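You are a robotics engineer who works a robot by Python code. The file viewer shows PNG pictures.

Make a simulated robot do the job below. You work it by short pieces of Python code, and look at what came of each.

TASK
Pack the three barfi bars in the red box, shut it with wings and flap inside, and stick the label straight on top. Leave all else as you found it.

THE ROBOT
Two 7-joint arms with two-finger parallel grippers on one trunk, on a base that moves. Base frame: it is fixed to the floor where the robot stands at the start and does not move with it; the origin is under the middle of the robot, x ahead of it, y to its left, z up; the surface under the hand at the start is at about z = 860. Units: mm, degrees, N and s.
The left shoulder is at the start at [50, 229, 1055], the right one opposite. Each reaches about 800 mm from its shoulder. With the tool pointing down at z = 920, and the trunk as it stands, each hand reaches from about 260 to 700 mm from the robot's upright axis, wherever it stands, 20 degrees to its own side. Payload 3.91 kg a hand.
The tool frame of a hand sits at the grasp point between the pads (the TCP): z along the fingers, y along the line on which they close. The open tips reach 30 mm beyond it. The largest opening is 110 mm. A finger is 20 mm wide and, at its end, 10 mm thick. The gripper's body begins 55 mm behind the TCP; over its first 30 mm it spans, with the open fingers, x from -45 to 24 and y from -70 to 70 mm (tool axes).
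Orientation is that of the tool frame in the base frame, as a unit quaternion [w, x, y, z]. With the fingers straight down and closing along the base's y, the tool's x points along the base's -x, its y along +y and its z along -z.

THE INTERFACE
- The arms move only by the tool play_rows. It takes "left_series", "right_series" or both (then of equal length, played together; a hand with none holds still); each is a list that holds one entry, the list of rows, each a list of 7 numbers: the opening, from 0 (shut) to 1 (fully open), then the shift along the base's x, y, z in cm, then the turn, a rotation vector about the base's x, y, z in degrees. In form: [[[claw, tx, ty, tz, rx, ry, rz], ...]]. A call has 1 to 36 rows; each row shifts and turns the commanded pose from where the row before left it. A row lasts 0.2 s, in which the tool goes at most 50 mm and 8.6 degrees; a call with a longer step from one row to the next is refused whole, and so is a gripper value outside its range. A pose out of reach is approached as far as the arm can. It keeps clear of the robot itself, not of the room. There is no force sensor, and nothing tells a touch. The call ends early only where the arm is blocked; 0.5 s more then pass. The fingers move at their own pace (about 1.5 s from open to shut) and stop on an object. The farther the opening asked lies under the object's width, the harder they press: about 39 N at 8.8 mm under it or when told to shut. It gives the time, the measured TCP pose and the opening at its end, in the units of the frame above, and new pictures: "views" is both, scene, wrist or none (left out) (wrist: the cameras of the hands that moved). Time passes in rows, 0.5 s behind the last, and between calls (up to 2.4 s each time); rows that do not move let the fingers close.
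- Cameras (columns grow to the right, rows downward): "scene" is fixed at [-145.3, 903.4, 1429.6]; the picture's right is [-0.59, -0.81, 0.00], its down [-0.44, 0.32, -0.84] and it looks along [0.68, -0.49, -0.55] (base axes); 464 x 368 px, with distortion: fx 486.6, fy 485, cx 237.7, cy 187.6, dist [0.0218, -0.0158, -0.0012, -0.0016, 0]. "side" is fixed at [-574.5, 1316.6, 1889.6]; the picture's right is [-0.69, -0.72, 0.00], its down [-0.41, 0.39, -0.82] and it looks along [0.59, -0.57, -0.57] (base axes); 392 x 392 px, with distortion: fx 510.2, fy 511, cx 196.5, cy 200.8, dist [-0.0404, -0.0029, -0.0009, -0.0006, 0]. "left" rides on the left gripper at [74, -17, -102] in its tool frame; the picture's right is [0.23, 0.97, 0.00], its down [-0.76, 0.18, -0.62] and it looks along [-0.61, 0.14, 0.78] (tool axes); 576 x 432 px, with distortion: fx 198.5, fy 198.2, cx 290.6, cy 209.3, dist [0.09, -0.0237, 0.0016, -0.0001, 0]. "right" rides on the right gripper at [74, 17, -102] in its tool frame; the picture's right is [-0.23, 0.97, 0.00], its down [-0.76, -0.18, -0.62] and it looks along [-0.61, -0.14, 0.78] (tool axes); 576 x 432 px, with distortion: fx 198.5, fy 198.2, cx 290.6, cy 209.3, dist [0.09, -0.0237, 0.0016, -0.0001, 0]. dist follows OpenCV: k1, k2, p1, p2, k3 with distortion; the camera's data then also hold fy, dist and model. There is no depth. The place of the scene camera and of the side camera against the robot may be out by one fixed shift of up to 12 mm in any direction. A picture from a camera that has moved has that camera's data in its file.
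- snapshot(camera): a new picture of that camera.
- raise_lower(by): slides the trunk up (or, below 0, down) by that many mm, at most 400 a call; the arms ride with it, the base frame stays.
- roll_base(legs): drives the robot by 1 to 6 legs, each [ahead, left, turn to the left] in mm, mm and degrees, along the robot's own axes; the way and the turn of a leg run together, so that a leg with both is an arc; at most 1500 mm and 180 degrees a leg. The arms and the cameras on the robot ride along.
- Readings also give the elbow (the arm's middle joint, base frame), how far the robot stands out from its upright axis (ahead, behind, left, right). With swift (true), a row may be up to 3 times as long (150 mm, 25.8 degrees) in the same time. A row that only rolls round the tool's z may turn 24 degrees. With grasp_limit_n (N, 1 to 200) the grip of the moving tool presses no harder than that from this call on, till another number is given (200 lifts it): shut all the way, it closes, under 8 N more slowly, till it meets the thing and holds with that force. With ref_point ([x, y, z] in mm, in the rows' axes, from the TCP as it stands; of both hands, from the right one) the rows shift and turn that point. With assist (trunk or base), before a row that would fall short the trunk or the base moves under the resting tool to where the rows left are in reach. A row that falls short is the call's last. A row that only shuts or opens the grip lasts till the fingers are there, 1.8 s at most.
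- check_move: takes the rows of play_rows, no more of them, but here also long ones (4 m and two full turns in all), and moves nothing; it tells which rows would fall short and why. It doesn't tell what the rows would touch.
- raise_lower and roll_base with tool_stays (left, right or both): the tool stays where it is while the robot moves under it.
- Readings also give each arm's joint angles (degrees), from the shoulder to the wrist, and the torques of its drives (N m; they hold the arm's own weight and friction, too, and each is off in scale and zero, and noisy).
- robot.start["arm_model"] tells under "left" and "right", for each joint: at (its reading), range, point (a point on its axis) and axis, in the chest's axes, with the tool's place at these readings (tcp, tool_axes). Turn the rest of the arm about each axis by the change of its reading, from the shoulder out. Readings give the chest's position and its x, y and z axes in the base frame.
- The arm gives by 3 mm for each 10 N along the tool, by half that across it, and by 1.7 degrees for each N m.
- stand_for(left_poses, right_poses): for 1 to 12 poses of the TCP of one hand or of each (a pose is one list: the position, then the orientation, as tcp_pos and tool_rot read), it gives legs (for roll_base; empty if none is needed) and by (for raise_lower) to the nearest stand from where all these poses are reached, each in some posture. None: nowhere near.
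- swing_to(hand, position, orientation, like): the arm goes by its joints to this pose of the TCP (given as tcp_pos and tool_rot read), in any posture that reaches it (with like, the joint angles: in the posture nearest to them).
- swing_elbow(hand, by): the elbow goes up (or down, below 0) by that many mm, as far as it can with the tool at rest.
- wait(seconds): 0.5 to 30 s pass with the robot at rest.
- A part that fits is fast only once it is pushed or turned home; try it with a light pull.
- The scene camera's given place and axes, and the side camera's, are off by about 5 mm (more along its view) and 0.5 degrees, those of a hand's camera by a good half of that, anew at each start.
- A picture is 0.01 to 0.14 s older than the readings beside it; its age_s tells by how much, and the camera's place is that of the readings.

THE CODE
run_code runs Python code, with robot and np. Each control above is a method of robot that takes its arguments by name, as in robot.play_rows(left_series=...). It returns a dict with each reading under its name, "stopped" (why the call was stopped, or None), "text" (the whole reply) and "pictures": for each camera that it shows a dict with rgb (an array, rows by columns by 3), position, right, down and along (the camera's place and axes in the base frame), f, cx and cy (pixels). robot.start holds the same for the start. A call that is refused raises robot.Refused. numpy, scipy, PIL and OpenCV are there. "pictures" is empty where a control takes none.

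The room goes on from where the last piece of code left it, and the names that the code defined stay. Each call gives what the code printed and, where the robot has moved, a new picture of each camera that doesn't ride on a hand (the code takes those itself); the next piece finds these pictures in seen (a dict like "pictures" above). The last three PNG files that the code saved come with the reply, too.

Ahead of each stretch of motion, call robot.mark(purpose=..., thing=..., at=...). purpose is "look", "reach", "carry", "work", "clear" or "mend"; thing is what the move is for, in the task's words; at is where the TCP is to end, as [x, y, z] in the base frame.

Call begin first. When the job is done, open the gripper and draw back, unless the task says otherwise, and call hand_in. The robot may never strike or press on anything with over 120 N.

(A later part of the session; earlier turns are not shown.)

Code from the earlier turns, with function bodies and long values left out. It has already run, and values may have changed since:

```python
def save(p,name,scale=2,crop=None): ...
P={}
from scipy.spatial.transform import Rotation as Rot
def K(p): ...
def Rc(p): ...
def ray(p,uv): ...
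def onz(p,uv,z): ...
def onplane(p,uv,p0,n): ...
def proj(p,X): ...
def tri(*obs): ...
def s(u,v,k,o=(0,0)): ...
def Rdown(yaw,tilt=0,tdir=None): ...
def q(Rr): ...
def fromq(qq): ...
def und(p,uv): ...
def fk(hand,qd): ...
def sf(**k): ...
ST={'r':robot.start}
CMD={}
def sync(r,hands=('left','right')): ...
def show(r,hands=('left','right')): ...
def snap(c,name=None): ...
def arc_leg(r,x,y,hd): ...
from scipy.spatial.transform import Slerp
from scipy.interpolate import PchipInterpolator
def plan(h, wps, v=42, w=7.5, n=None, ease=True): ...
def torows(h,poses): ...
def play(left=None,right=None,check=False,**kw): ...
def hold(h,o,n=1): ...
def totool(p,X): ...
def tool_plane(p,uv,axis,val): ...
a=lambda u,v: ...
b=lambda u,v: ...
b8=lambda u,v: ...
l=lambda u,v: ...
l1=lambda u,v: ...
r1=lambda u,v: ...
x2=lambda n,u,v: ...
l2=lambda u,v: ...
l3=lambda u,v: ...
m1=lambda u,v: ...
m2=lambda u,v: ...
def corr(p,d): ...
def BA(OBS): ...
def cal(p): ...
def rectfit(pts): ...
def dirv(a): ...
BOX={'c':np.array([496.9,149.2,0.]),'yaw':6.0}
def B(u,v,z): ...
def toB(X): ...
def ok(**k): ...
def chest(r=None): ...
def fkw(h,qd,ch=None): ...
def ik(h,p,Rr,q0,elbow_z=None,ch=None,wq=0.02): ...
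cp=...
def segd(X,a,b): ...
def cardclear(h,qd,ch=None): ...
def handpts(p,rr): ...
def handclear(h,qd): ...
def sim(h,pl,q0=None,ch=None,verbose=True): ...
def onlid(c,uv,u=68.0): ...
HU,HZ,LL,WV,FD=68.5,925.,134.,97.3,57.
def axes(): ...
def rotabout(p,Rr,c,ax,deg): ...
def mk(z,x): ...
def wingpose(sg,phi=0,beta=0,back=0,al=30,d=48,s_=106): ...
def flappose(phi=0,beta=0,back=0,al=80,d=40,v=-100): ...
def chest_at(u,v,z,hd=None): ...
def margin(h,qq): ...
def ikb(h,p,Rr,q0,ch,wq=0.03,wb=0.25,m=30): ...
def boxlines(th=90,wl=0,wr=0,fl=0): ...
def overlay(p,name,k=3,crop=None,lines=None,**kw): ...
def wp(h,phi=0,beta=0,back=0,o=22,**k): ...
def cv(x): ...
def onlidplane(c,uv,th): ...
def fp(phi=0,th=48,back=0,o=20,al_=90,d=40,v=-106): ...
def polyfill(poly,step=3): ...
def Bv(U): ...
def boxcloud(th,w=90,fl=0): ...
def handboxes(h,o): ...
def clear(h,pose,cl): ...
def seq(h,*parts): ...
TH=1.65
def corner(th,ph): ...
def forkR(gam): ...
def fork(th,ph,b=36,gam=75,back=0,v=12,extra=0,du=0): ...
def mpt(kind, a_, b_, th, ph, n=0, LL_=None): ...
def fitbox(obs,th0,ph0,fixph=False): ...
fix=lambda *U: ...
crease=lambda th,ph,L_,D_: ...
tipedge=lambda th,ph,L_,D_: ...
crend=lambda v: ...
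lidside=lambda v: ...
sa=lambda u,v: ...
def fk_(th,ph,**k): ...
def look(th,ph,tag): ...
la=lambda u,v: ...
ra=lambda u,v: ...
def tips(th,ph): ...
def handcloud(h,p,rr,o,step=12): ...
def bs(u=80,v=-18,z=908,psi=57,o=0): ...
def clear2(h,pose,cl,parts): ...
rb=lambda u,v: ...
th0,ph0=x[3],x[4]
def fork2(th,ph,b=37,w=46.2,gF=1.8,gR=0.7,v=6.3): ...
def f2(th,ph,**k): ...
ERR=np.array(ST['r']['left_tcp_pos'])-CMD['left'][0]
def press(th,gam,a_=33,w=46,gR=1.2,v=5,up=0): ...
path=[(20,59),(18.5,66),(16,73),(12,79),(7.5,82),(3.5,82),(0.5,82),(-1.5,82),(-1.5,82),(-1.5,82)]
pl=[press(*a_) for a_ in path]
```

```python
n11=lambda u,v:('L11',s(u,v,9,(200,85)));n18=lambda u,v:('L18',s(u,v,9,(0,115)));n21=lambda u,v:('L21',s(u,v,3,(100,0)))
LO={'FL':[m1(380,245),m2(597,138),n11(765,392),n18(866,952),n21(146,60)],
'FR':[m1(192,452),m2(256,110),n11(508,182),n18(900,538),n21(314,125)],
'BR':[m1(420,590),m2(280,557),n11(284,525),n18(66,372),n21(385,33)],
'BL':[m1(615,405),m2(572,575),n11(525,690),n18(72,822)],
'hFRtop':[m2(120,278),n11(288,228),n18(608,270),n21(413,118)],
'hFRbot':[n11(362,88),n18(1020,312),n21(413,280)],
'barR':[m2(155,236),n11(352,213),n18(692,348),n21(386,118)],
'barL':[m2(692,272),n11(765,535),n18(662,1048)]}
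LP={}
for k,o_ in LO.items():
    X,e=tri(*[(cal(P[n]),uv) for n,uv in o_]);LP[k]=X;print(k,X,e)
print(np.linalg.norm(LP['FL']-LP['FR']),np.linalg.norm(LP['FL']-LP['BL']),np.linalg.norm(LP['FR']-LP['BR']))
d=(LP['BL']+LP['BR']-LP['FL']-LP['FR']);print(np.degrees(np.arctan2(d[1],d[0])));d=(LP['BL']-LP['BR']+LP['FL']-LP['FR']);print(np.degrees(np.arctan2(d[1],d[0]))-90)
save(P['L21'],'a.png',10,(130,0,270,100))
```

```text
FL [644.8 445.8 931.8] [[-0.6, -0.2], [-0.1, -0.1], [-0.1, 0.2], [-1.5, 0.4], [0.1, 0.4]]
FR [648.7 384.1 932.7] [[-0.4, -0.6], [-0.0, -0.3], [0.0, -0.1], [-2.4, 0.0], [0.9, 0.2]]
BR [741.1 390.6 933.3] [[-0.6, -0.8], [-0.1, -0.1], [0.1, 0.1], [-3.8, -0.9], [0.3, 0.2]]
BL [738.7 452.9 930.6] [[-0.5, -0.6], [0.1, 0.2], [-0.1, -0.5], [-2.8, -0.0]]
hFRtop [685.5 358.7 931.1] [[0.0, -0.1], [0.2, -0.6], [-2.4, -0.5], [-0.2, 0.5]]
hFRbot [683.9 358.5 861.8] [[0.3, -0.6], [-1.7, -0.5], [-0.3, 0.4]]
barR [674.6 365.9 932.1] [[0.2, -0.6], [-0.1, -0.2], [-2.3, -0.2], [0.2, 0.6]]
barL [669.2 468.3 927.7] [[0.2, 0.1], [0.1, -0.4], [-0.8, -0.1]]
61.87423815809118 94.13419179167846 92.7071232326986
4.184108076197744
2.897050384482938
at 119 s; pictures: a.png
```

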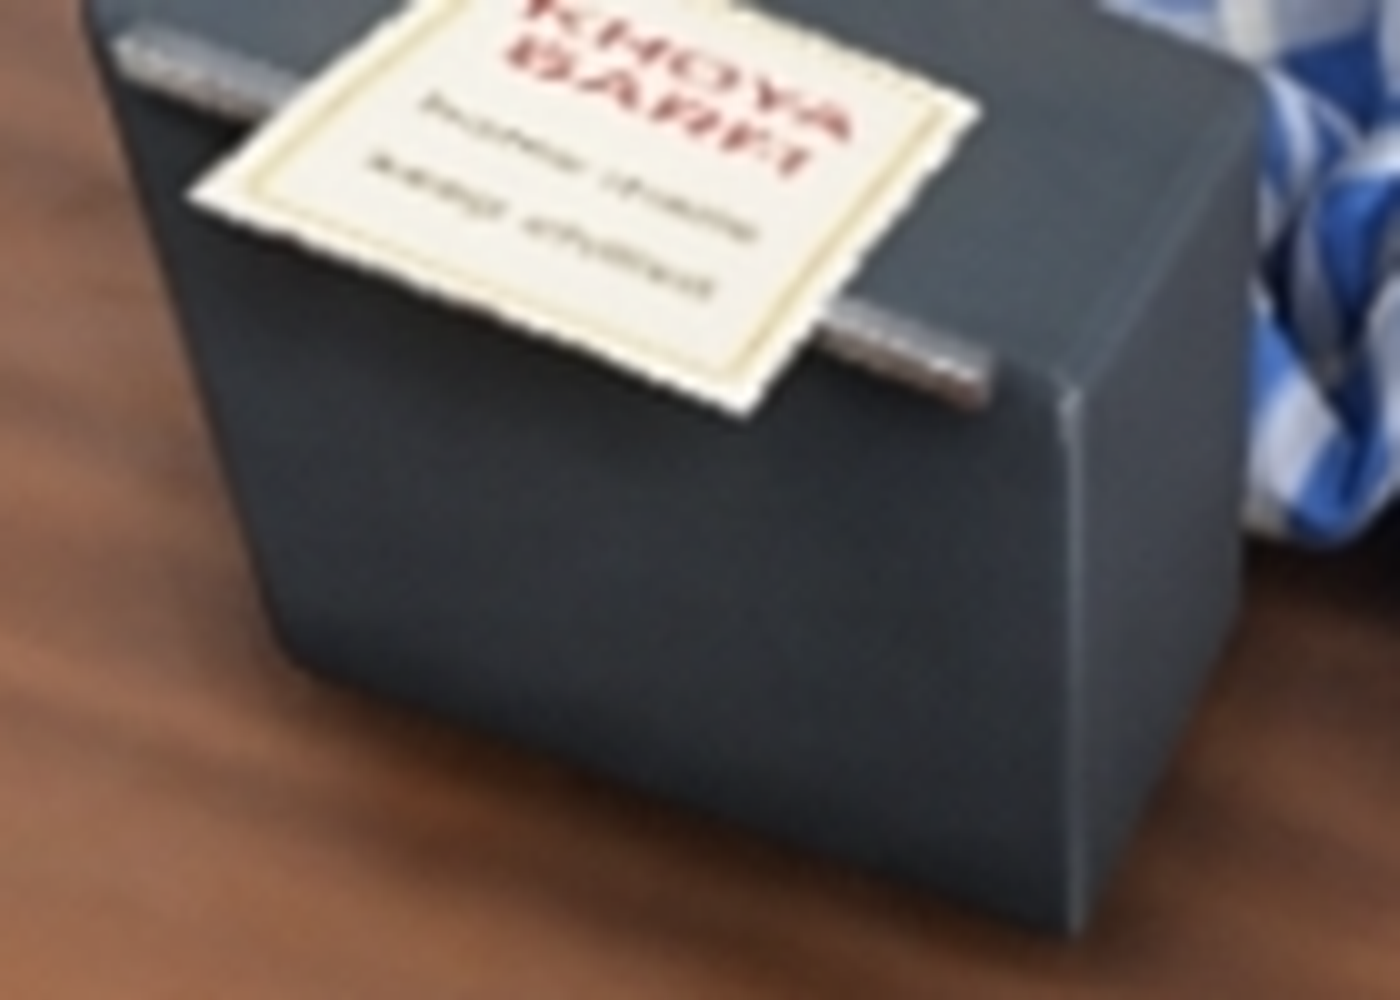

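```python
pL,RL,_=CMD['left']
pl=[(pL+[0,0,6],RL,CMD['left'][2]),(pL+[-2,0,22],RL,40/110),(pL+[-6,8,45],RL,30/110),(pL+[-10,25,58],RL,22/110)]
pR,RR,_=CMD['right'];eu,ev,ez=axes()
pr=[(pR+3*eu,RR,0),(pR+6*eu+10*ez,RR,0),(pR+6*eu+38*ez,RR,0),(pR+4*eu+58*ez,RR,0)]
assert ok(left=pl,right=pr)
robot.mark(purpose='clear',thing='red box',at=pl[-1][0].tolist())
r=play(left=pl,right=pr)
save(snap('scene','S35'),'a.png',10,(280,90,410,200))
overlay(snap('left','L35'),'left.png',3,(100,0,480,270),wl=90,wr=90,th=0,fl=90)
save(snap('right','R35'),'right.png',3,(100,0,480,270))
```

```text
4 rows: every row is in reach
NOTE ["left joints allow a turn about the tool's z of: [150.0, -220.0]", "right joints allow a turn about the tool's z of: [160.0, -190.0]"]
t 120.0 stopped None base [-35.8, 98.5, 6.2] chest [-36.8, 97.4, 1071.3]
left [ 440.7  171.8 1008.1] err [-2.7 -0.7 -1.5] [ 0.  -0.3  0.2] open 29.6 elbow [238.1, 408.3, 1236.8] 
   q [124.2, 13.2, -113.0, 86.6, -63.1, 76.5, -24.2] tq [13.21, 1.45, 5.65, -2.29, -0.17, -0.05, 0.1]
right [595.6 123.2 989.7] err [ 1.1 -1.9 -1.5] [ 0.1 -0.  -0.1] open 0.0 elbow [343.2, -118.1, 1130.8] 
   q [101.9, 8.6, -104.5, 35.0, -42.5, 79.0, 22.0] tq [18.14, -0.14, 4.07, -2.76, 0.6, -0.34, 0.1]
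at 120 s; pictures: scene, side, a.png, left.png, right.png
```

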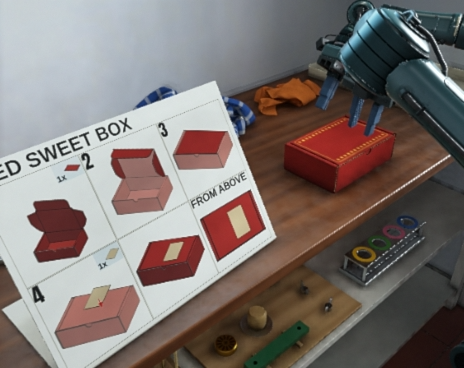

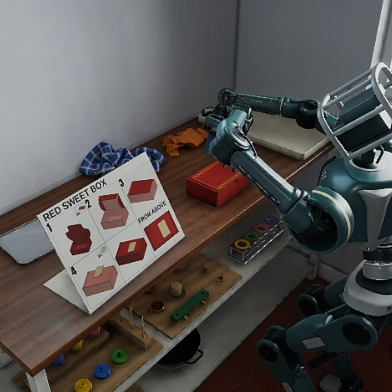

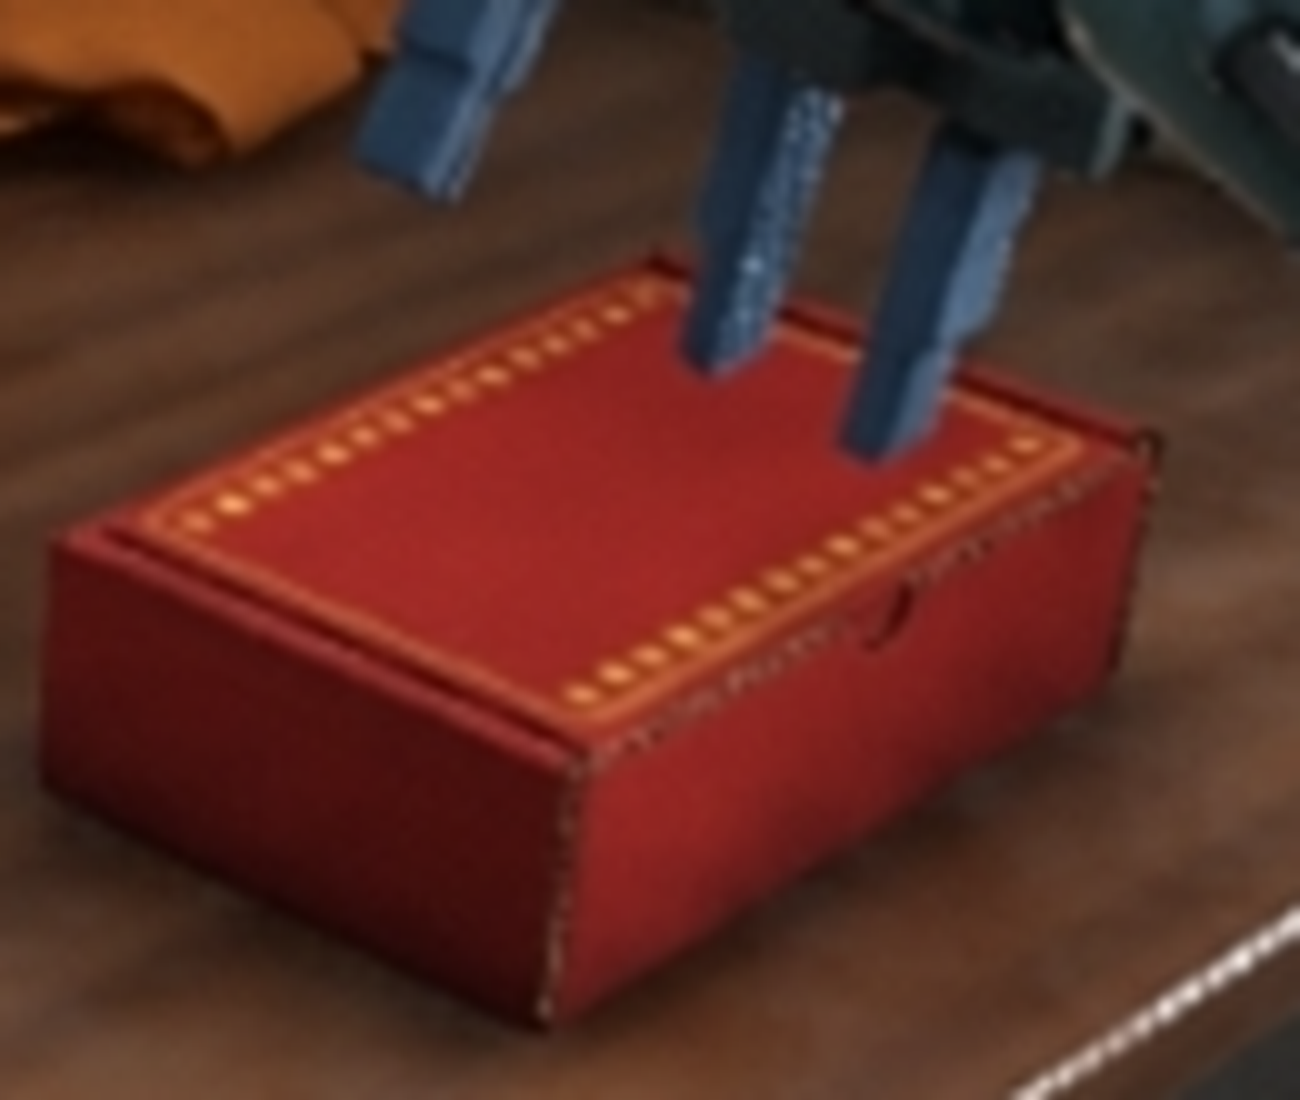

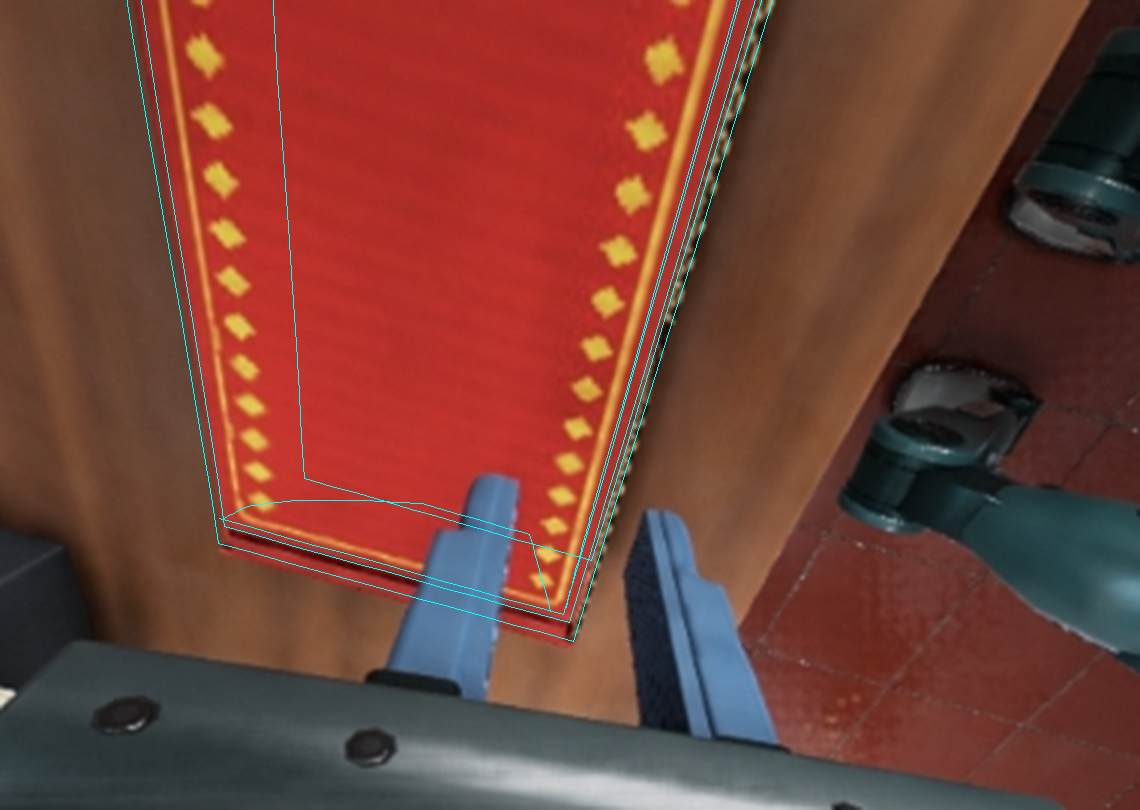

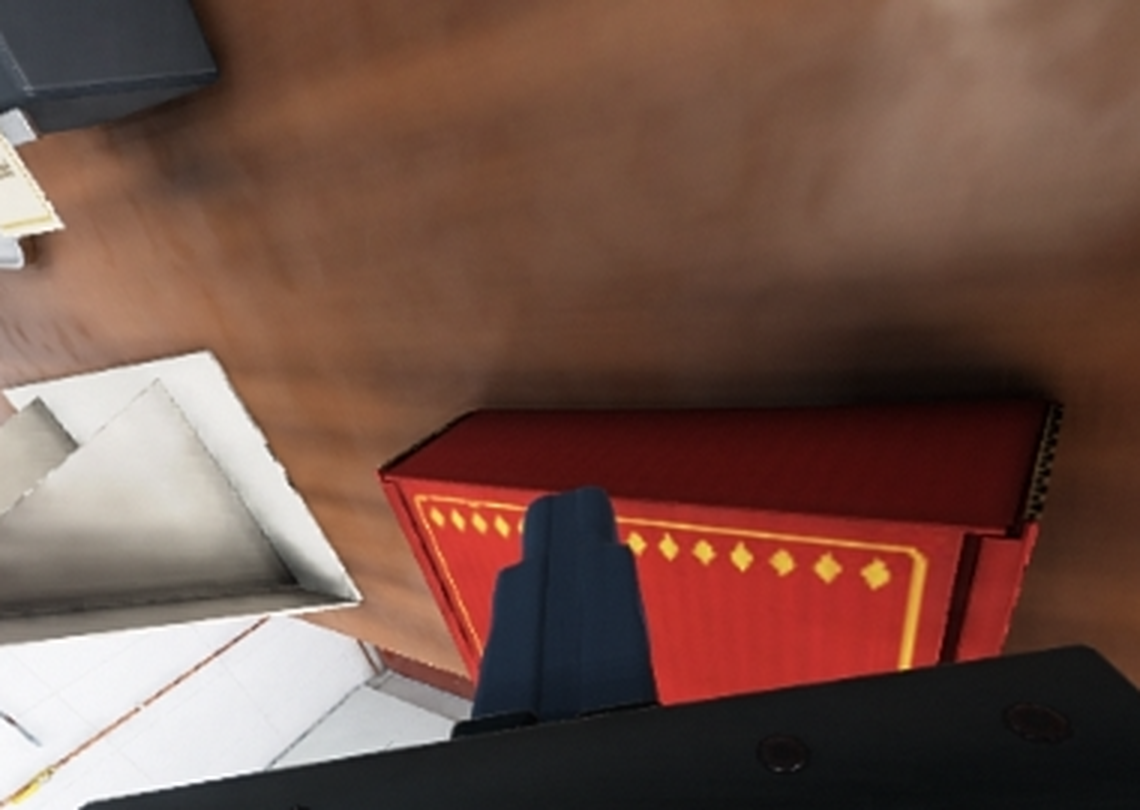

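```python
LF=(LP['FL']+LP['FR'])/2;LF[2]=932;LY=3.7
SKEW=13;INS=18.5
def labpose(front,yaw,pitch,back=0,lift=0):
    # label frame: x along the label, pitched about its width axis; pivot = pinch point
    Q=Rot.from_euler('z',yaw,degrees=True)*Rot.from_euler('y',pitch,degrees=True)
    z=Q.apply(dirv(SKEW));x=Q.apply(dirv(SKEW-90))
    tip=np.array(front)+INS*dirv(yaw)+[0,0,lift]
    return tip-(30+back)*z,mk(z,x)
hold_pts=np.array([LF+a_*dirv(LY)+b_*dirv(LY+90)+[0,0,c_] for a_ in(36,60,90,135) for b_ in np.arange(-60,61,6) for c_ in np.arange(-72,0,5)]+[LF+25.5*dirv(LY)+b_*dirv(LY+90)+[0,0,c_] for b_ in np.arange(-52,53,3) for c_ in(-1,-5)])
base_pts=np.array([np.array([385,441,863])*(1-a_)+np.array([574,476,863])*a_ for a_ in np.linspace(0,1,30)])
cl=boxcloud(0,90,90);cl={'box':np.vstack([cl['lid'],cl['walls']]),'card':np.vstack([cp,base_pts]),'holder':hold_pts,'rhand':handcloud('right',CMD['right'][0],CMD['right'][1],0)}
PT=4
pre=labpose(LF,LY,PT,back=42,lift=0.5)
sl=Slerp([0,1],Rot.concatenate([CMD['left'][1],pre[1]]))
pl=plan('left',[((505,305,1020),sl(0.5),22),((570,372,975),sl(0.9),22),(pre[0],pre[1],22)],v=38)
g=labpose(LF,LY,PT,lift=0.5)
for x_ in pl+[(g[0],g[1],22/110)]: print(x_[0],*clear('left',x_,cl))
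ok(left=pl+[(g[0],g[1],22/110)]);_=sim('left',pl+[(g[0],g[1],22/110)])
```

```text
[ 448.3  187.2 1012.3] [(np.float64(42.5), 'rhand', 'body'), (np.float64(52.4), 'box', 'f+tip'), (np.float64(58.5), 'box', 'f-tip')] 979
[ 458.6  215.4 1016.1] [(np.float64(54.2), 'box', 'f+tip'), (np.float64(61.2), 'rhand', 'body'), (np.float64(64.5), 'rhand', 'cam')] 981
[ 469.8  241.7 1018.4] [(np.float64(55.5), 'box', 'f+tip'), (np.float64(63.5), 'rhand', 'cam'), (np.float64(69.6), 'box', 'f-tip')] 982
[ 481.6  266.  1019.6] [(np.float64(57.6), 'box', 'f+tip'), (np.float64(67.0), 'rhand', 'cam'), (np.float64(75.1), 'box', 'f+')] 983
[ 494.1  288.1 1020. ] [(np.float64(63.1), 'box', 'f+tip'), (np.float64(72.2), 'rhand', 'cam'), (np.float64(77.1), 'box', 'f+')] 983
[ 507.1  308.  1019.9] [(np.float64(72.9), 'box', 'f+tip'), (np.float64(77.6), 'rhand', 'cam'), (np.float64(81.0), 'box', 'body')] 984
[ 520.9  325.1 1015.6] [(np.float64(72.0), 'box', 'body'), (np.float64(81.1), 'box', 'f+tip'), (np.float64(82.3), 'rhand', 'cam')] 981
[ 535.7  340.2 1006. ] [(np.float64(63.7), 'box', 'body'), (np.float64(84.2), 'card', 'body'), (np.float64(87.1), 'box', 'f+tip')] 968
[551.4 354.8 992.6] [(np.float64(62.0), 'box', 'body'), (np.float64(72.9), 'card', 'body'), (np.float64(78.8), 'box', 'wrist')] 945
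[568.  370.1 976.9] [(np.float64(57.6), 'box', 'wrist'), (np.float64(59.4), 'box', 'cam'), (np.float64(60.5), 'box', 'body')] 920
[586.5 386.9 953. ] [(np.float64(29.9), 'box', 'cam'), (np.float64(47.5), 'box', 'wrist'), (np.float64(53.4), 'card', 'body')] 889
[596.4 395.5 937.4] [(np.float64(14.2), 'box', 'cam'), (np.float64(42.5), 'box', 'brk'), (np.float64(43.3), 'card', 'body')] 871
[636.6 407.5 934.5] [(np.float64(6.3), 'holder', 'f+tip'), (np.float64(11.3), 'holder', 'f-tip'), (np.float64(16.7), 'box', 'cam')] 868
13 rows: left hand would fall short: row 11, 12 (row 11: joint 3, 5 at its end (1 is at the shoulder); short by 24.0 mm and 4.0 degrees; another posture of the arm reaches the last pose; with assist the robot looks for a place from which the rows are in reach)
[ 448.3  187.2 1012.3] [ 125.4   15.1 -114.1   88.4  -65.9   75.   -24. ] 0.0 [ 232.8  420.1 1241. ] [322, 284, 264, 361] 224
[ 458.6  215.4 1016.1] [ 128.    19.  -116.8   93.7  -72.8   70.9  -21.2] 0.0 [ 219.2  439.8 1248.4] [334, 281, 237, 337] 198
[ 469.8  241.7 1018.4] [ 130.1   22.4 -119.7   98.3  -80.6   66.9  -17.6] 0.0 [ 207.   456.4 1252.6] [344, 275, 211, 314] 175
[ 481.6  266.  1019.6] [ 131.5   25.2 -122.7  102.3  -89.6   63.3  -13. ] 0.0 [ 197.2  470.3 1254. ] [352, 266, 189, 292] 153
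[ 494.1  288.1 1020. ] [ 132.2   27.6 -125.6  105.4  -99.9   60.6   -7.2] 0.0 [ 190.6  481.8 1252.3] [355, 254, 170, 272] 134
[ 507.1  308.  1019.9] [ 131.8   29.5 -128.1  107.7 -111.4   59.1   -0.7] 0.0 [ 187.6  491.7 1247.1] [353, 240, 153, 253] 117
[ 520.9  325.1 1015.6] [ 129.8   31.1 -130.   109.1 -124.2   59.     6.7] 0.0 [ 190.   499.8 1236.4] [345, 223, 139, 236] 102
[ 535.7  340.2 1006. ] [ 126.    32.2 -131.5  109.3 -137.9   60.4   14.4] 0.0 [ 197.4  506.  1219.8] [329, 202, 129, 220] 86
[551.4 354.8 992.6] [ 121.1   32.7 -132.8  107.9 -151.5   62.7   21.8] 0.0 [ 207.8  509.8 1198.9] [309, 177, 120, 206] 75
[568.  370.1 976.9] [ 116.4   31.9 -135.4  104.6 -164.    65.1   29.9] 0.0 [ 219.7  507.7 1179.1] [290, 150, 111, 192] 65
[586.5 386.9 953. ] [ 117.4   21.7 -147.    97.8 -164.    65.2   43.8] 15.8 [ 242.7  462.8 1191.1] [282, 133, 112, 191] 64
[596.4 395.5 937.4] [ 113.9   19.8 -147.    93.2 -164.    66.6   45. ] 26.6 [ 253.5  454.3 1175.8] [267, 126, 117, 195] 67
[636.6 407.5 934.5] [ 110.2   17.9 -147.    81.6 -164.    58.8   44.1] 25.2 [ 263.7  445.1 1158.7] [251, 104, 118, 203] 68
at 120 s; pictures: scene, side
```

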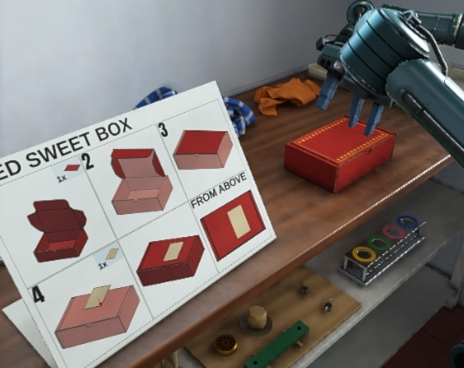

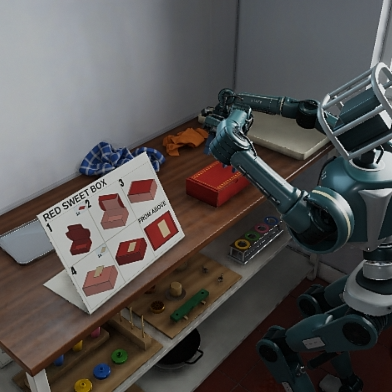

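```python
def place(pitch=10,up=0,back=0,du=0,dv=0,dyaw=0):
    yaw=BOX['yaw']+dyaw;far=B(45+du,-19+dv,927.5+up)
    d=Rot.from_euler('z',yaw,degrees=True)*Rot.from_euler('y',pitch,degrees=True)
    tip=far-d.apply([92-INS,0,0])
    return labpose(tip-INS*dirv(yaw),yaw,pitch,back)
ch=chest()
for SKEW in (13,8):
    for nm,(p,rr) in dict(pre=labpose(LF,LY,PT,back=42),grasp=labpose(LF,LY,PT),place=place(),out=place(back=40)).items():
        for ez_ in (1230,1150,1050,960):
            qq,e=ik('left',p,rr,np.array([110,30,-120,100,0,-65,-130.]),ez_)
            print(SKEW,nm,qq,round(e,1),round(margin('left',qq)),fkw('left',qq)[2][3],cardclear('left',qq))
```

```text
13 pre [ 111.6   24.  -147.    94.6    4.4  -67.  -131.7] 0.6 0 [ 248.2  474.9 1161.8] [261, 104, 99, 180]
13 pre [ 109.3   26.8 -142.8   94.5    2.6  -67.3 -135.4] 0.0 4 [ 244.8  487.5 1149.7] [256, 102, 99, 180]
13 pre [  86.6   40.3 -107.5   94.5   -8.8  -66.  -161.4] 0.0 11 [ 215.3  541.7 1050.8] [225, 91, 99, 180]
13 pre [  73.8   41.7  -89.8   94.4  -13.5  -64.1 -172. ] 0.8 0 [ 201.7  545.8 1003.1] [212, 89, 99, 180]
13 grasp [ 108.4   21.3 -147.    83.1    4.8  -59.5 -131. ] 0.8 0 [ 259.1  462.3 1148.1] [247, 85, 99, 188]
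13 grasp [ 108.3   21.2 -147.    83.     4.6  -59.5 -130.9] 0.0 0 [ 259.4  462.1 1147.4] [246, 84, 99, 189]
13 grasp [  86.8   35.9 -108.2   83.    -8.1  -58.8 -159.5] 0.0 12 [ 230.6  523.9 1050.8] [214, 69, 99, 189]
13 grasp [  73.6   37.4  -88.    83.   -13.7  -56.7 -172. ] 0.8 0 [216.7 528.4 999.3] [200, 65, 99, 189]
13 place [ 125.5  -23.  -135.9  102.3   56.1  -87.5 -124.6] 0.1 0 [ 237.7  222.4 1222. ] [388, 384, 327, 444]
13 place [ 106.9   -8.6 -121.5  102.2   35.7 -104.6 -141.1] 0.0 10 [ 287.4  299.  1149.8] [277, 277, 327, 444]
13 place [  87.1   -0.1 -104.7  102.2   11.  -113.5 -162.6] 0.0 2 [ 298.1  343.8 1050.5] [200, 200, 327, 444]
13 place [  78.7    1.6  -97.5  102.2    0.3 -114.4 -172. ] 0.7 0 [ 291.9  351.5 1007.9] [181, 181, 327, 444]
13 out [ 125.7  -23.  -129.8  106.5   57.7  -94.5 -124.3] 0.1 0 [ 236.   220.9 1223.8] [391, 391, 336, 461]
13 out [ 106.9  -10.8 -118.2  106.5   38.  -111.3 -139.6] 0.0 4 [ 285.8  286.6 1149.8] [285, 285, 336, 461]
13 out [ 100.3   -7.5 -113.7  106.5   29.9 -115.  -146.4] 1.6 0 [ 294.5  304.4 1118.2] [255, 255, 336, 461]
13 out [  99.3   -6.8 -112.9  106.5   28.4 -115.  -147.7] 3.8 0 [ 295.5  307.9 1112.9] [250, 250, 337, 461]
8 pre [ 111.8   28.1 -147.    95.7   -2.9  -62.5 -130.4] 0.6 0 [ 237.2  494.3 1159.5] [267, 87, 80, 164]
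8 pre [ 110.    30.3 -143.6   95.7   -4.1  -62.4 -133.4] 0.0 3 [ 234.1  503.8 1149.7] [263, 86, 80, 164]
8 pre [  86.4   43.9 -107.2   95.7  -11.9  -59.1 -160.4] 0.0 12 [ 201.5  555.6 1050.8] [234, 80, 80, 164]
8 pre [  72.3   45.2  -87.9   95.6  -15.   -56.7 -172. ] 0.8 0 [ 187.2  558.8 1001.6] [222, 78, 80, 164]
8 grasp [ 108.7   24.3 -147.    84.2   -2.3  -55.4 -128.4] 0.8 0 [ 251.5  477.1 1147.5] [251, 69, 80, 175]
8 grasp [ 108.6   24.3 -147.    84.    -2.5  -55.5 -128.2] 0.0 0 [ 251.8  476.9 1146.9] [251, 69, 80, 176]
8 grasp [  86.7   38.8 -108.    84.   -11.4  -52.5 -158.1] 0.0 14 [ 220.8  535.7 1050.8] [221, 57, 80, 176]
8 grasp [  72.4   40.1  -86.2   84.   -15.2  -49.9 -172. ] 0.7 0 [206.1 539.4 997.3] [206, 54, 80, 176]
8 place [ 126.3  -20.8 -136.6  106.3   50.6  -85.3 -122.3] 0.0 2 [ 238.3  233.4 1228.4] [384, 377, 327, 436]
8 place [ 106.7   -5.2 -121.4  106.3   30.7 -102.  -141.6] 0.0 13 [ 288.8  317.4 1149.9] [266, 266, 327, 436]
8 place [  87.1    3.3 -104.8  106.3    8.6 -109.5 -163.2] 0.0 5 [ 296.8  362.  1050.5] [191, 191, 327, 436]
8 place [  78.9    4.9  -97.8  106.3   -0.6 -110.1 -172. ] 0.7 0 [ 290.3  369.6 1009.1] [173, 173, 327, 436]
8 out [ 125.9  -19.9 -130.3  111.4   51.8  -93.2 -122.7] 0.0 3 [ 239.2  236.6 1228.9] [381, 381, 333, 451]
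8 out [ 106.7   -7.  -118.3  111.4   32.8 -109.1 -140.3] 0.0 6 [ 288.1  307.1 1149.9] [272, 272, 333, 451]
8 out [  93.6   -1.  -109.   111.4   17.6 -115.  -154.7] 1.5 0 [ 298.7  339.  1084.3] [217, 217, 333, 451]
8 out [  78.7    3.7  -97.9  111.7   -0.7 -115.  -172. ] 9.5 0 [ 290.9  362.9 1008.1] [176, 176, 333, 447]
at 120 s; pictures: none, as the robot has not moved
```

```python
SKEW=15
qn=np.array(ST['r']['left_joint angles'])
def armclear(qq,cl):
    p,rr,pts=fkw('left',qq);return {k:round(segd(X,pts[3],pts[5])) for k,X in cl.items()}
for back,up,pit in [(55,60,15),(60,110,20),(90,110,20),(50,30,8)]:
    p,rr=labpose(LF,LY,pit,back=back,lift=up)
    qt,e=ik('left',p,rr,np.array([110,30,-135,100,0,-65,-135.]),1150+up*.3);print(back,up,pit,p,qt,round(e,1))
    for a_ in np.linspace(0,1,9):
        qq=qn+(qt-qn)*a_;pp,r2,pts=fkw('left',qq);c_,zm=clear('left',(pp,r2,0.2),cl);print('   ',pp,c_[0],zm,armclear(qq,cl)['card'])
```

```text
55 60 15 [ 587.5  389.1 1013.2] [ 114.3   35.8 -125.1   99.3   23.1  -63.7 -166.1] 0.0
    [ 440.6  172.  1008.4] (np.float64(41.0), 'rhand', 'body') 976 286
    [ 443.4  128.8 1003.2] (np.float64(39.7), 'rhand', 'body') 969 268
    [ 457.7   97.1 1017.5] (np.float64(22.9), 'rhand', 'body') 982 251
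    [ 485.9   86.6 1042.4] (np.float64(6.8), 'rhand', 'body') 1007 233
    [ 525.   103.6 1066.4] (np.float64(-1.6), 'rhand', 'f-tip') 1008 215
    [ 566.2  149.1 1078.9] (np.float64(-1.6), 'rhand', 'f+') 1008 196
    [ 597.3  218.7 1073.4] (np.float64(38.8), 'rhand', 'f+tip') 999 179
    [ 607.   302.8 1049.6] (np.float64(62.3), 'rhand', 'cam') 981 162
    [ 587.5  389.1 1013.2] (np.float64(52.9), 'card', 'body') 958 145
60 110 20 [ 585.2  387.6 1071.7] [ 128.8   31.4 -133.    97.6   41.5  -56.9 -172. ] 1.1
    [ 440.6  172.  1008.4] (np.float64(41.0), 'rhand', 'body') 976 286
    [ 439.7  129.4 1010.5] (np.float64(41.7), 'rhand', 'body') 976 275
    [ 452.    97.5 1031.7] (np.float64(23.7), 'rhand', 'body') 996 264
    [ 480.1   86.1 1063.7] (np.float64(18.9), 'rhand', 'body') 1029 251
    [ 520.1  102.2 1095.3] (np.float64(0.6), 'rhand', 'f-tip') 1040 237
    [ 562.5  147.6 1116. ] (np.float64(-1.6), 'rhand', 'f+tip') 1048 222
    [ 594.7  217.6 1118.6] (np.float64(40.0), 'rhand', 'f+tip') 1048 206
    [ 604.8  302.  1102. ] (np.float64(80.8), 'rhand', 'cam') 1039 189
    [ 585.2  387.6 1071.2] (np.float64(49.3), 'card', 'body') 1021 172
90 110 20 [ 558.5  378.1 1081.6] [ 131.3   33.6 -131.3  103.9   42.1  -61.4 -172. ] 1.2
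    [ 440.6  172.  1008.4] (np.float64(41.0), 'rhand', 'body') 976 286
    [ 436.6  127.4 1012.4] (np.float64(44.4), 'rhand', 'body') 978 277
    [ 445.4   93.8 1036.5] (np.float64(29.4), 'rhand', 'body') 1001 268
    [ 469.8   81.4 1071.5] (np.float64(24.5), 'rhand', 'body') 1037 258
    [ 506.3   97.  1105.7] (np.float64(12.3), 'rhand', 'f-tip') 1048 246
    [ 545.6  142.  1127.8] (np.float64(-1.6), 'rhand', 'f+tip') 1057 234
    [ 574.8  211.4 1130.4] (np.float64(43.8), 'rhand', 'f+tip') 1058 222
    [ 581.7  294.6 1112.9] (np.float64(91.1), 'rhand', 'cam') 1048 210
    [ 558.5  378.  1081.1] (np.float64(55.9), 'card', 'body') 1031 198
50 30 8 [590.2 390.5 972.8] [ 111.7   31.3 -134.4   98.2   10.4  -66.7 -148.8] 0.0
    [ 440.6  172.  1008.4] (np.float64(41.0), 'rhand', 'body') 976 286
    [448.1 133.2 993.6] (np.float64(34.3), 'box', 'f+tip') 959 266
    [465.2 104.8 995.4] (np.float64(25.1), 'rhand', 'body') 960 245
    [ 494.1   95.3 1006.9] (np.float64(5.6), 'rhand', 'body') 972 225
    [ 531.9  110.7 1019.2] (np.float64(4.6), 'rhand', 'f-') 968 204
    [ 570.8  153.  1024.3] (np.float64(-1.6), 'rhand', 'f+tip') 958 183
    [ 600.   219.5 1017.5] (np.float64(20.0), 'box', 'body') 945 163
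    [608.8 302.4 998.8] (np.float64(19.0), 'box', 'body') 928 144
    [590.2 390.5 972.8] (np.float64(49.2), 'box', 'cam') 910 125
at 120 s; pictures: none, as the robot has not moved
```

```python
pre=labpose(LF,LY,PT+2,back=45,lift=14)
qt,e=ik('left',pre[0],pre[1],np.array([110,30,-135,100,0,-65,-135.]),1135);print(qt,e)
def jpath(qs,o=22):
    T=np.r_[0,np.cumsum([np.abs(b_-a_).max() for a_,b_ in zip(qs[:-1],qs[1:])])];f=PchipInterpolator(T,np.array(qs))
    tt=np.linspace(0,T[-1],60);W=[fkw('left',f(t))[:2] for t in tt]
    dp=CMD['left'][0]-W[0][0]
    return [(W[i][0]+dp*(1-i/59),W[i][1],o) for i in range(1,60)],f(tt)
for qm in ([122,32,-122,92,-45,5,-70],[120,36,-120,95,-35,0,-85],[124,34,-122,95,-55,0,-60]):
    W,Q=jpath([qn,np.array(qm,float),qt]);pl=plan('left',W,v=42,w=7.8)
    print(qm,len(pl),min(clear('left',x_,cl)[0][0] for x_ in pl),min(cardclear('left',q_)[1] for q_ in Q),fkw('left',qm)[0])
    g=labpose(LF,LY,PT,lift=0.5);ok(left=pl+[(g[0],g[1],.2)])
```

```text
[ 106.4   31.8 -132.    95.9    5.   -68.2 -147.6] 0.003038286900005577
[122, 32, -122, 92, -45, 5, -70] 21 (np.float64(6.4), 'rhand', 'f+tip') 113 [ 563.   189.5 1089. ]
22 rows: every row is in reach
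[120, 36, -120, 95, -35, 0, -85] 22 (np.float64(6.1), 'rhand', 'f-tip') 113 [ 558.9  202.1 1096.5]
23 rows: every row is in reach
[124, 34, -122, 95, -55, 0, -60] 23 (np.float64(5.4), 'rhand', 'f+tip') 113 [ 555.4  192.2 1115.7]
24 rows: every row is in reach
at 120 s; pictures: scene, side
```

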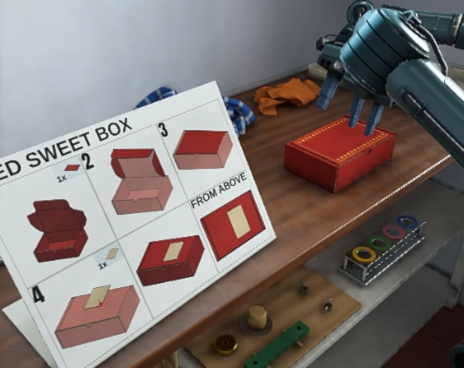

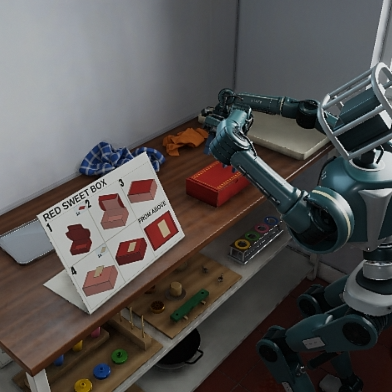

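```python
best=None
for via in ([[116,48,-118,104,-45,0,-75]],[[121,36,-116,100,-58,50,-38],[114,48,-118,102,-42,0,-80]],[[121,32,-116,98,-58,52,-38],[114,46,-119,100,-40,-3,-85]]):
    W,Q=jpath([qn]+[np.array(v,float) for v in via]+[qt]);pl=plan('left',W,v=44,w=8)
    cs=[clear('left',x_,cl) for x_ in pl]
    print(via,len(pl),min(c_[0][0] for c_ in cs[:-1]),cs[-1],min(cardclear('left',q_)[1] for q_ in Q),fkw('left',via[-1])[0])
    print(ok(left=pl+[(g[0],g[1],.2)]))
for x_,c_ in zip(pl,cs): print(x_[0],c_[0][0],c_[1])
```

```text
[[116, 48, -118, 104, -45, 0, -75]] 22 (np.float64(34.4), 'card', 'body') ([(np.float64(28.8), 'box', 'cam'), (np.float64(42.2), 'box', 'wrist'), (np.float64(47.8), 'holder', 'f+tip')], 889) 107 [ 525.1  248.4 1066. ]
23 rows: every row is in reach
True
[[121, 36, -116, 100, -58, 50, -38], [114, 48, -118, 102, -42, 0, -80]] 22 (np.float64(30.3), 'box', 'f+tip') ([(np.float64(28.8), 'box', 'cam'), (np.float64(42.2), 'box', 'wrist'), (np.float64(47.8), 'holder', 'f+tip')], 889) 103 [ 536.2  260.2 1051.8]
23 rows: every row is in reach
True
[[121, 32, -116, 98, -58, 52, -38], [114, 46, -119, 100, -40, -3, -85]] 21 (np.float64(27.8), 'box', 'f+tip') ([(np.float64(28.8), 'box', 'cam'), (np.float64(42.2), 'box', 'wrist'), (np.float64(47.8), 'holder', 'f+tip')], 889) 102 [ 550.3  261.1 1053.8]
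22 rows: every row is in reach
True
[ 444.2  180.8 1003.9] (np.float64(42.1), 'rhand', 'body') 971
[443.3 194.5 993.9] (np.float64(34.8), 'box', 'f+tip') 960
[443.9 202.8 988.1] (np.float64(28.4), 'box', 'f+tip') 954
[452.3 205.1 989.1] (np.float64(27.8), 'box', 'f+tip') 954
[465.3 206.8 994.8] (np.float64(33.5), 'box', 'f+tip') 960
[ 479.1  210.8 1003.1] (np.float64(41.9), 'box', 'f+tip') 968
[ 493.3  217.  1013.1] (np.float64(52.5), 'box', 'f+tip') 979
[ 507.6  225.5 1024. ] (np.float64(64.4), 'box', 'f+tip') 985
[ 521.8  235.7 1035. ] (np.float64(68.3), 'box', 'body') 984
[ 535.8  247.3 1045.1] (np.float64(70.3), 'box', 'body') 984
[ 549.4  259.4 1053.3] (np.float64(62.2), 'card', 'body') 984
[ 562.9  272.6 1057.9] (np.float64(54.3), 'card', 'body') 982
[ 575.8  288.8 1057.1] (np.float64(46.6), 'card', 'body') 977
[ 587.   306.6 1050.7] (np.float64(41.4), 'card', 'body') 968
[ 595.7  324.5 1039.8] (np.float64(37.9), 'card', 'body') 957
[ 601.5  341.3 1025.6] (np.float64(35.9), 'card', 'body') 944
[ 604.3  356.2 1009.7] (np.float64(36.6), 'card', 'body') 930
[604.4 369.2 993.1] (np.float64(39.0), 'card', 'body') 917
[602.  379.9 976.6] (np.float64(44.2), 'card', 'body') 905
[597.5 388.6 961. ] (np.float64(40.1), 'box', 'cam') 895
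[594.6 392.1 953.6] (np.float64(28.8), 'box', 'cam') 889
at 120 s; pictures: scene, side
```

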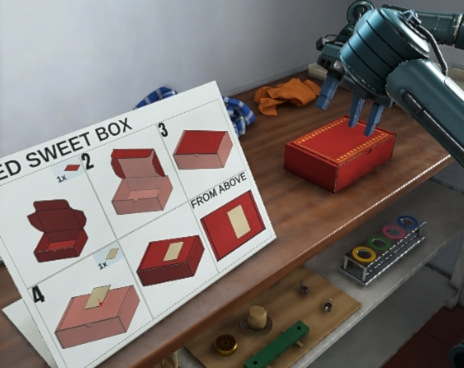

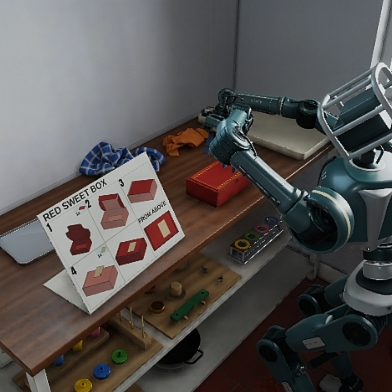

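```python
W,Q=jpath([qn,np.array([116,48,-118,104,-45,0,-75.]),qt]);pl=plan('left',W,v=44,w=8)
assert ok(left=pl)
robot.mark(purpose='reach',thing='label',at=g[0].tolist())
r=play(left=pl)
print(cardclear('left',r['left_joint angles']))
def lablines(front,yaw,pitch=0):
    Q=Rot.from_euler('z',yaw,degrees=True)*Rot.from_euler('y',pitch,degrees=True)
    return [[np.array(front)+Q.apply([a_,b_,0]) for a_,b_ in[(0,-30.5),(0,30.5),(92,30.5),(92,-30.5),(0,-30.5)]]]
overlay(snap('left','L36'),'left.png',4,(130,20,450,260),lines=lablines(LF,LY))
save(snap('right','R36'),'right.png',2)
```

```text
22 rows: every row is in reach
NOTE ["left joints allow a turn about the tool's z of: [30.0, -360.0]"]
t 125.6 stopped None base [-35.9, 98.6, 6.2] chest [-36.9, 97.7, 1071.4]
left [593.9 392.7 952.8] err [-0.7  0.6 -0.8] [0.2 0.  0.2] open 22.2 elbow [234.3, 509.7, 1133.4] 
   q [106.1, 32.3, -131.6, 96.2, 4.7, -68.5, -148.1] tq [15.1, -0.84, 6.28, -1.17, -0.74, -0.42, 0.12]
[255, 112, 103, 182]
at 126 s; pictures: scene, side, left.png, right.png
```

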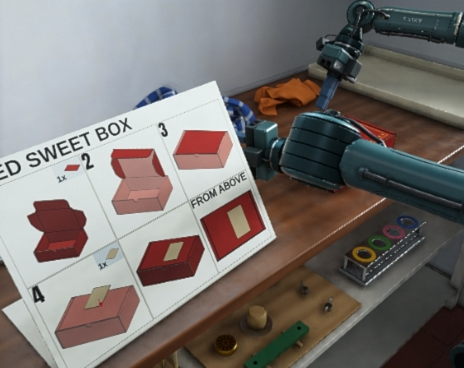

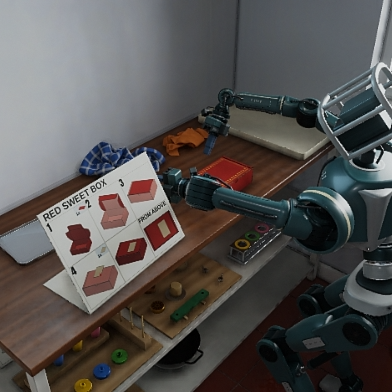

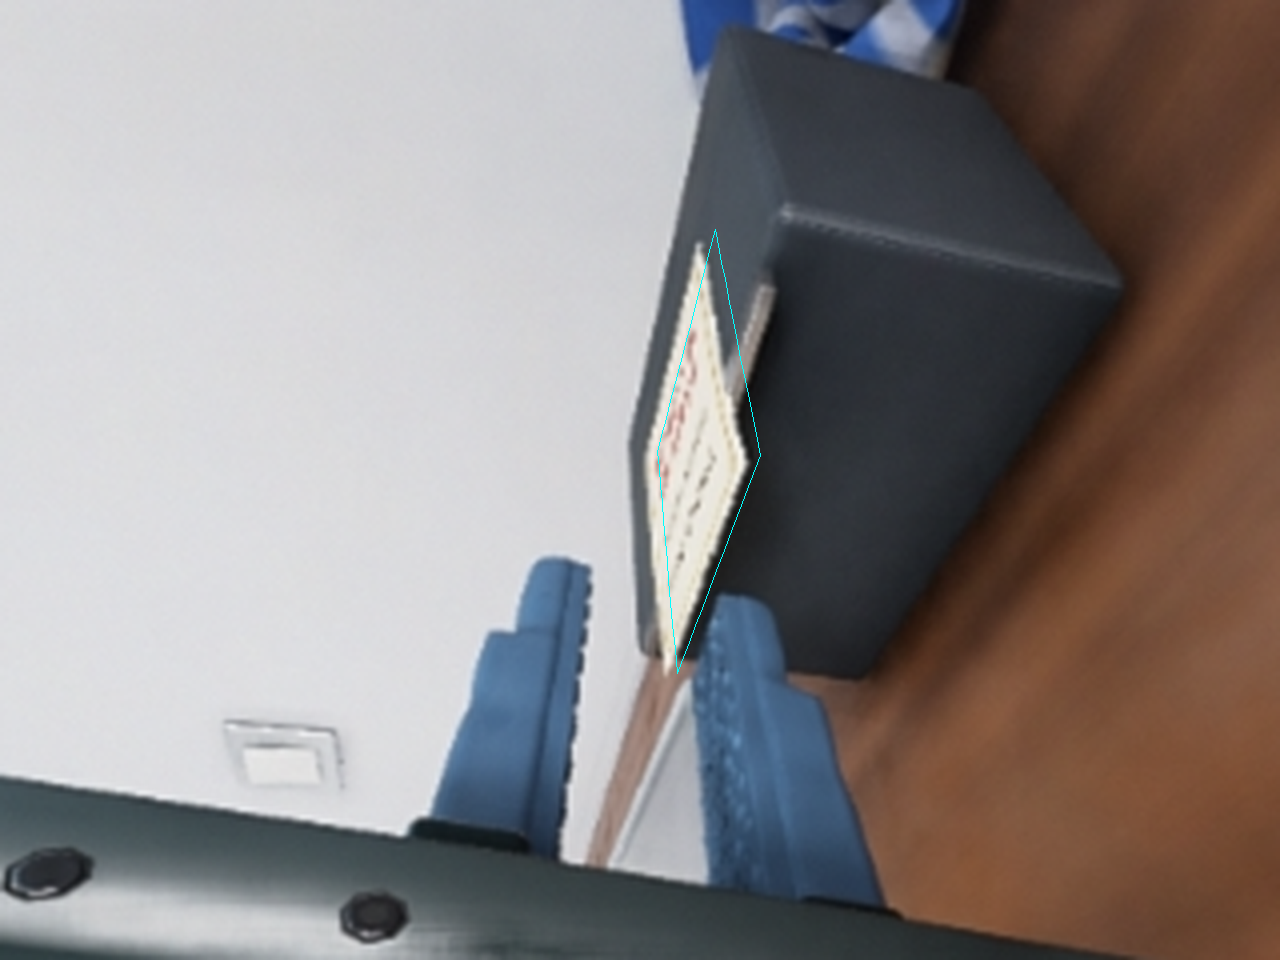

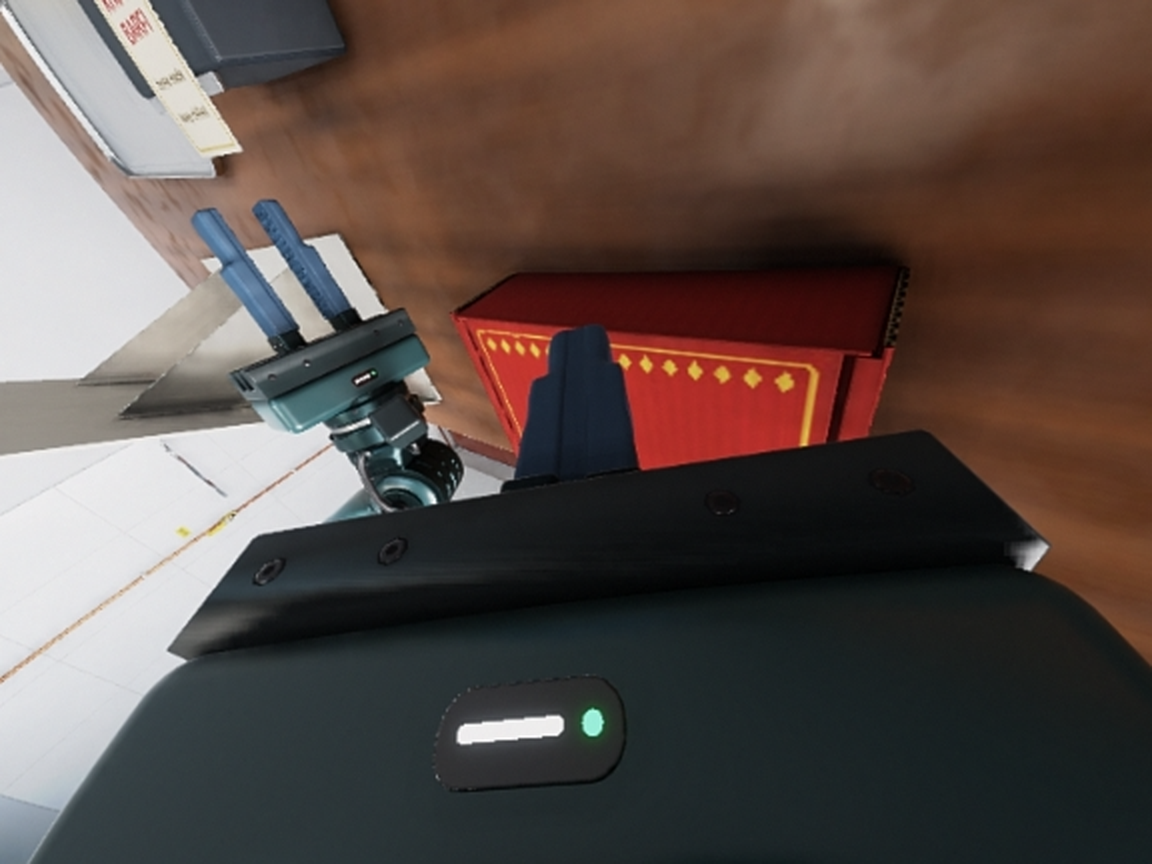

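```python
n36=lambda u,v:('L36',s(u,v,4,(130,20)))
LO['FL']=[m2(597,138),n11(765,392),n21(146,60),n36(666,674)];LO['FR']=[m2(256,110),n11(508,182),n21(314,125),n36(750,462)]
LO['BR']=[m2(280,557),n11(284,525),n21(385,33),n36(701,242)];LO['BL']=[m2(572,575),n11(525,690),n36(645,462)]
LO['barR']=[m2(155,236),n11(352,213),n21(386,118),n36(770,286)]
for k in('FL','FR','BR','BL','barR'):
    X,e=tri(*[(cal(P[n]),uv) for n,uv in LO[k]]);LP[k]=X;print(k,X,e)
c36=cal(P['L36'])
for k in('FL','FR','BR','BL'):
    d=ray(c36,LO[k][-1][1]);t=(LP[k]-c36['position'])[:2]@d[:2]/(d[:2]@d[:2]);print(k,c36['position']+t*d)
```

```text
FL [644.1 445.5 933.7] [[-0.3, -0.2], [-0.0, 0.2], [-0.7, -1.5], [1.1, 0.2]]
FR [648.2 384.6 933.5] [[0.2, -0.4], [0.4, 0.2], [0.1, -0.7], [0.7, -1.4]]
BR [739.9 391.2 934.7] [[0.1, -0.3], [0.6, 0.3], [-0.5, -0.9], [0.8, -2.5]]
BL [735.  452.8 935.9] [[0.2, -0.0], [0.5, -0.1], [-0.1, -1.3]]
barR [674.3 366.5 933.5] [[0.4, -0.5], [0.2, 0.2], [-0.4, -0.8], [0.9, -2.7]]
FL [644.1 445.5 934.9]
FR [647.6 385.5 933.8]
BR [739.  393.1 935. ]
BL [734.1 454.  935.5]
at 126 s; pictures: none, as the robot has not moved
```

```python
import inspect
print(LF,LY,PT,SKEW,INS,BOX)
snap('left','L0'); snap('right','R0'); snap('scene','S0')
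save(P['L0'],'l0.png',2); save(P['R0'],'r0.png',2); save(P['S0'],'s0.png',2)
```

```text
[646.8 414.9 932. ] 3.7 4 15 18.5 {'c': array([509.7, 148.8,   0. ]), 'yaw': np.float64(6.759694619509985)}
at 126 s; pictures: l0.png, r0.png, s0.png
```

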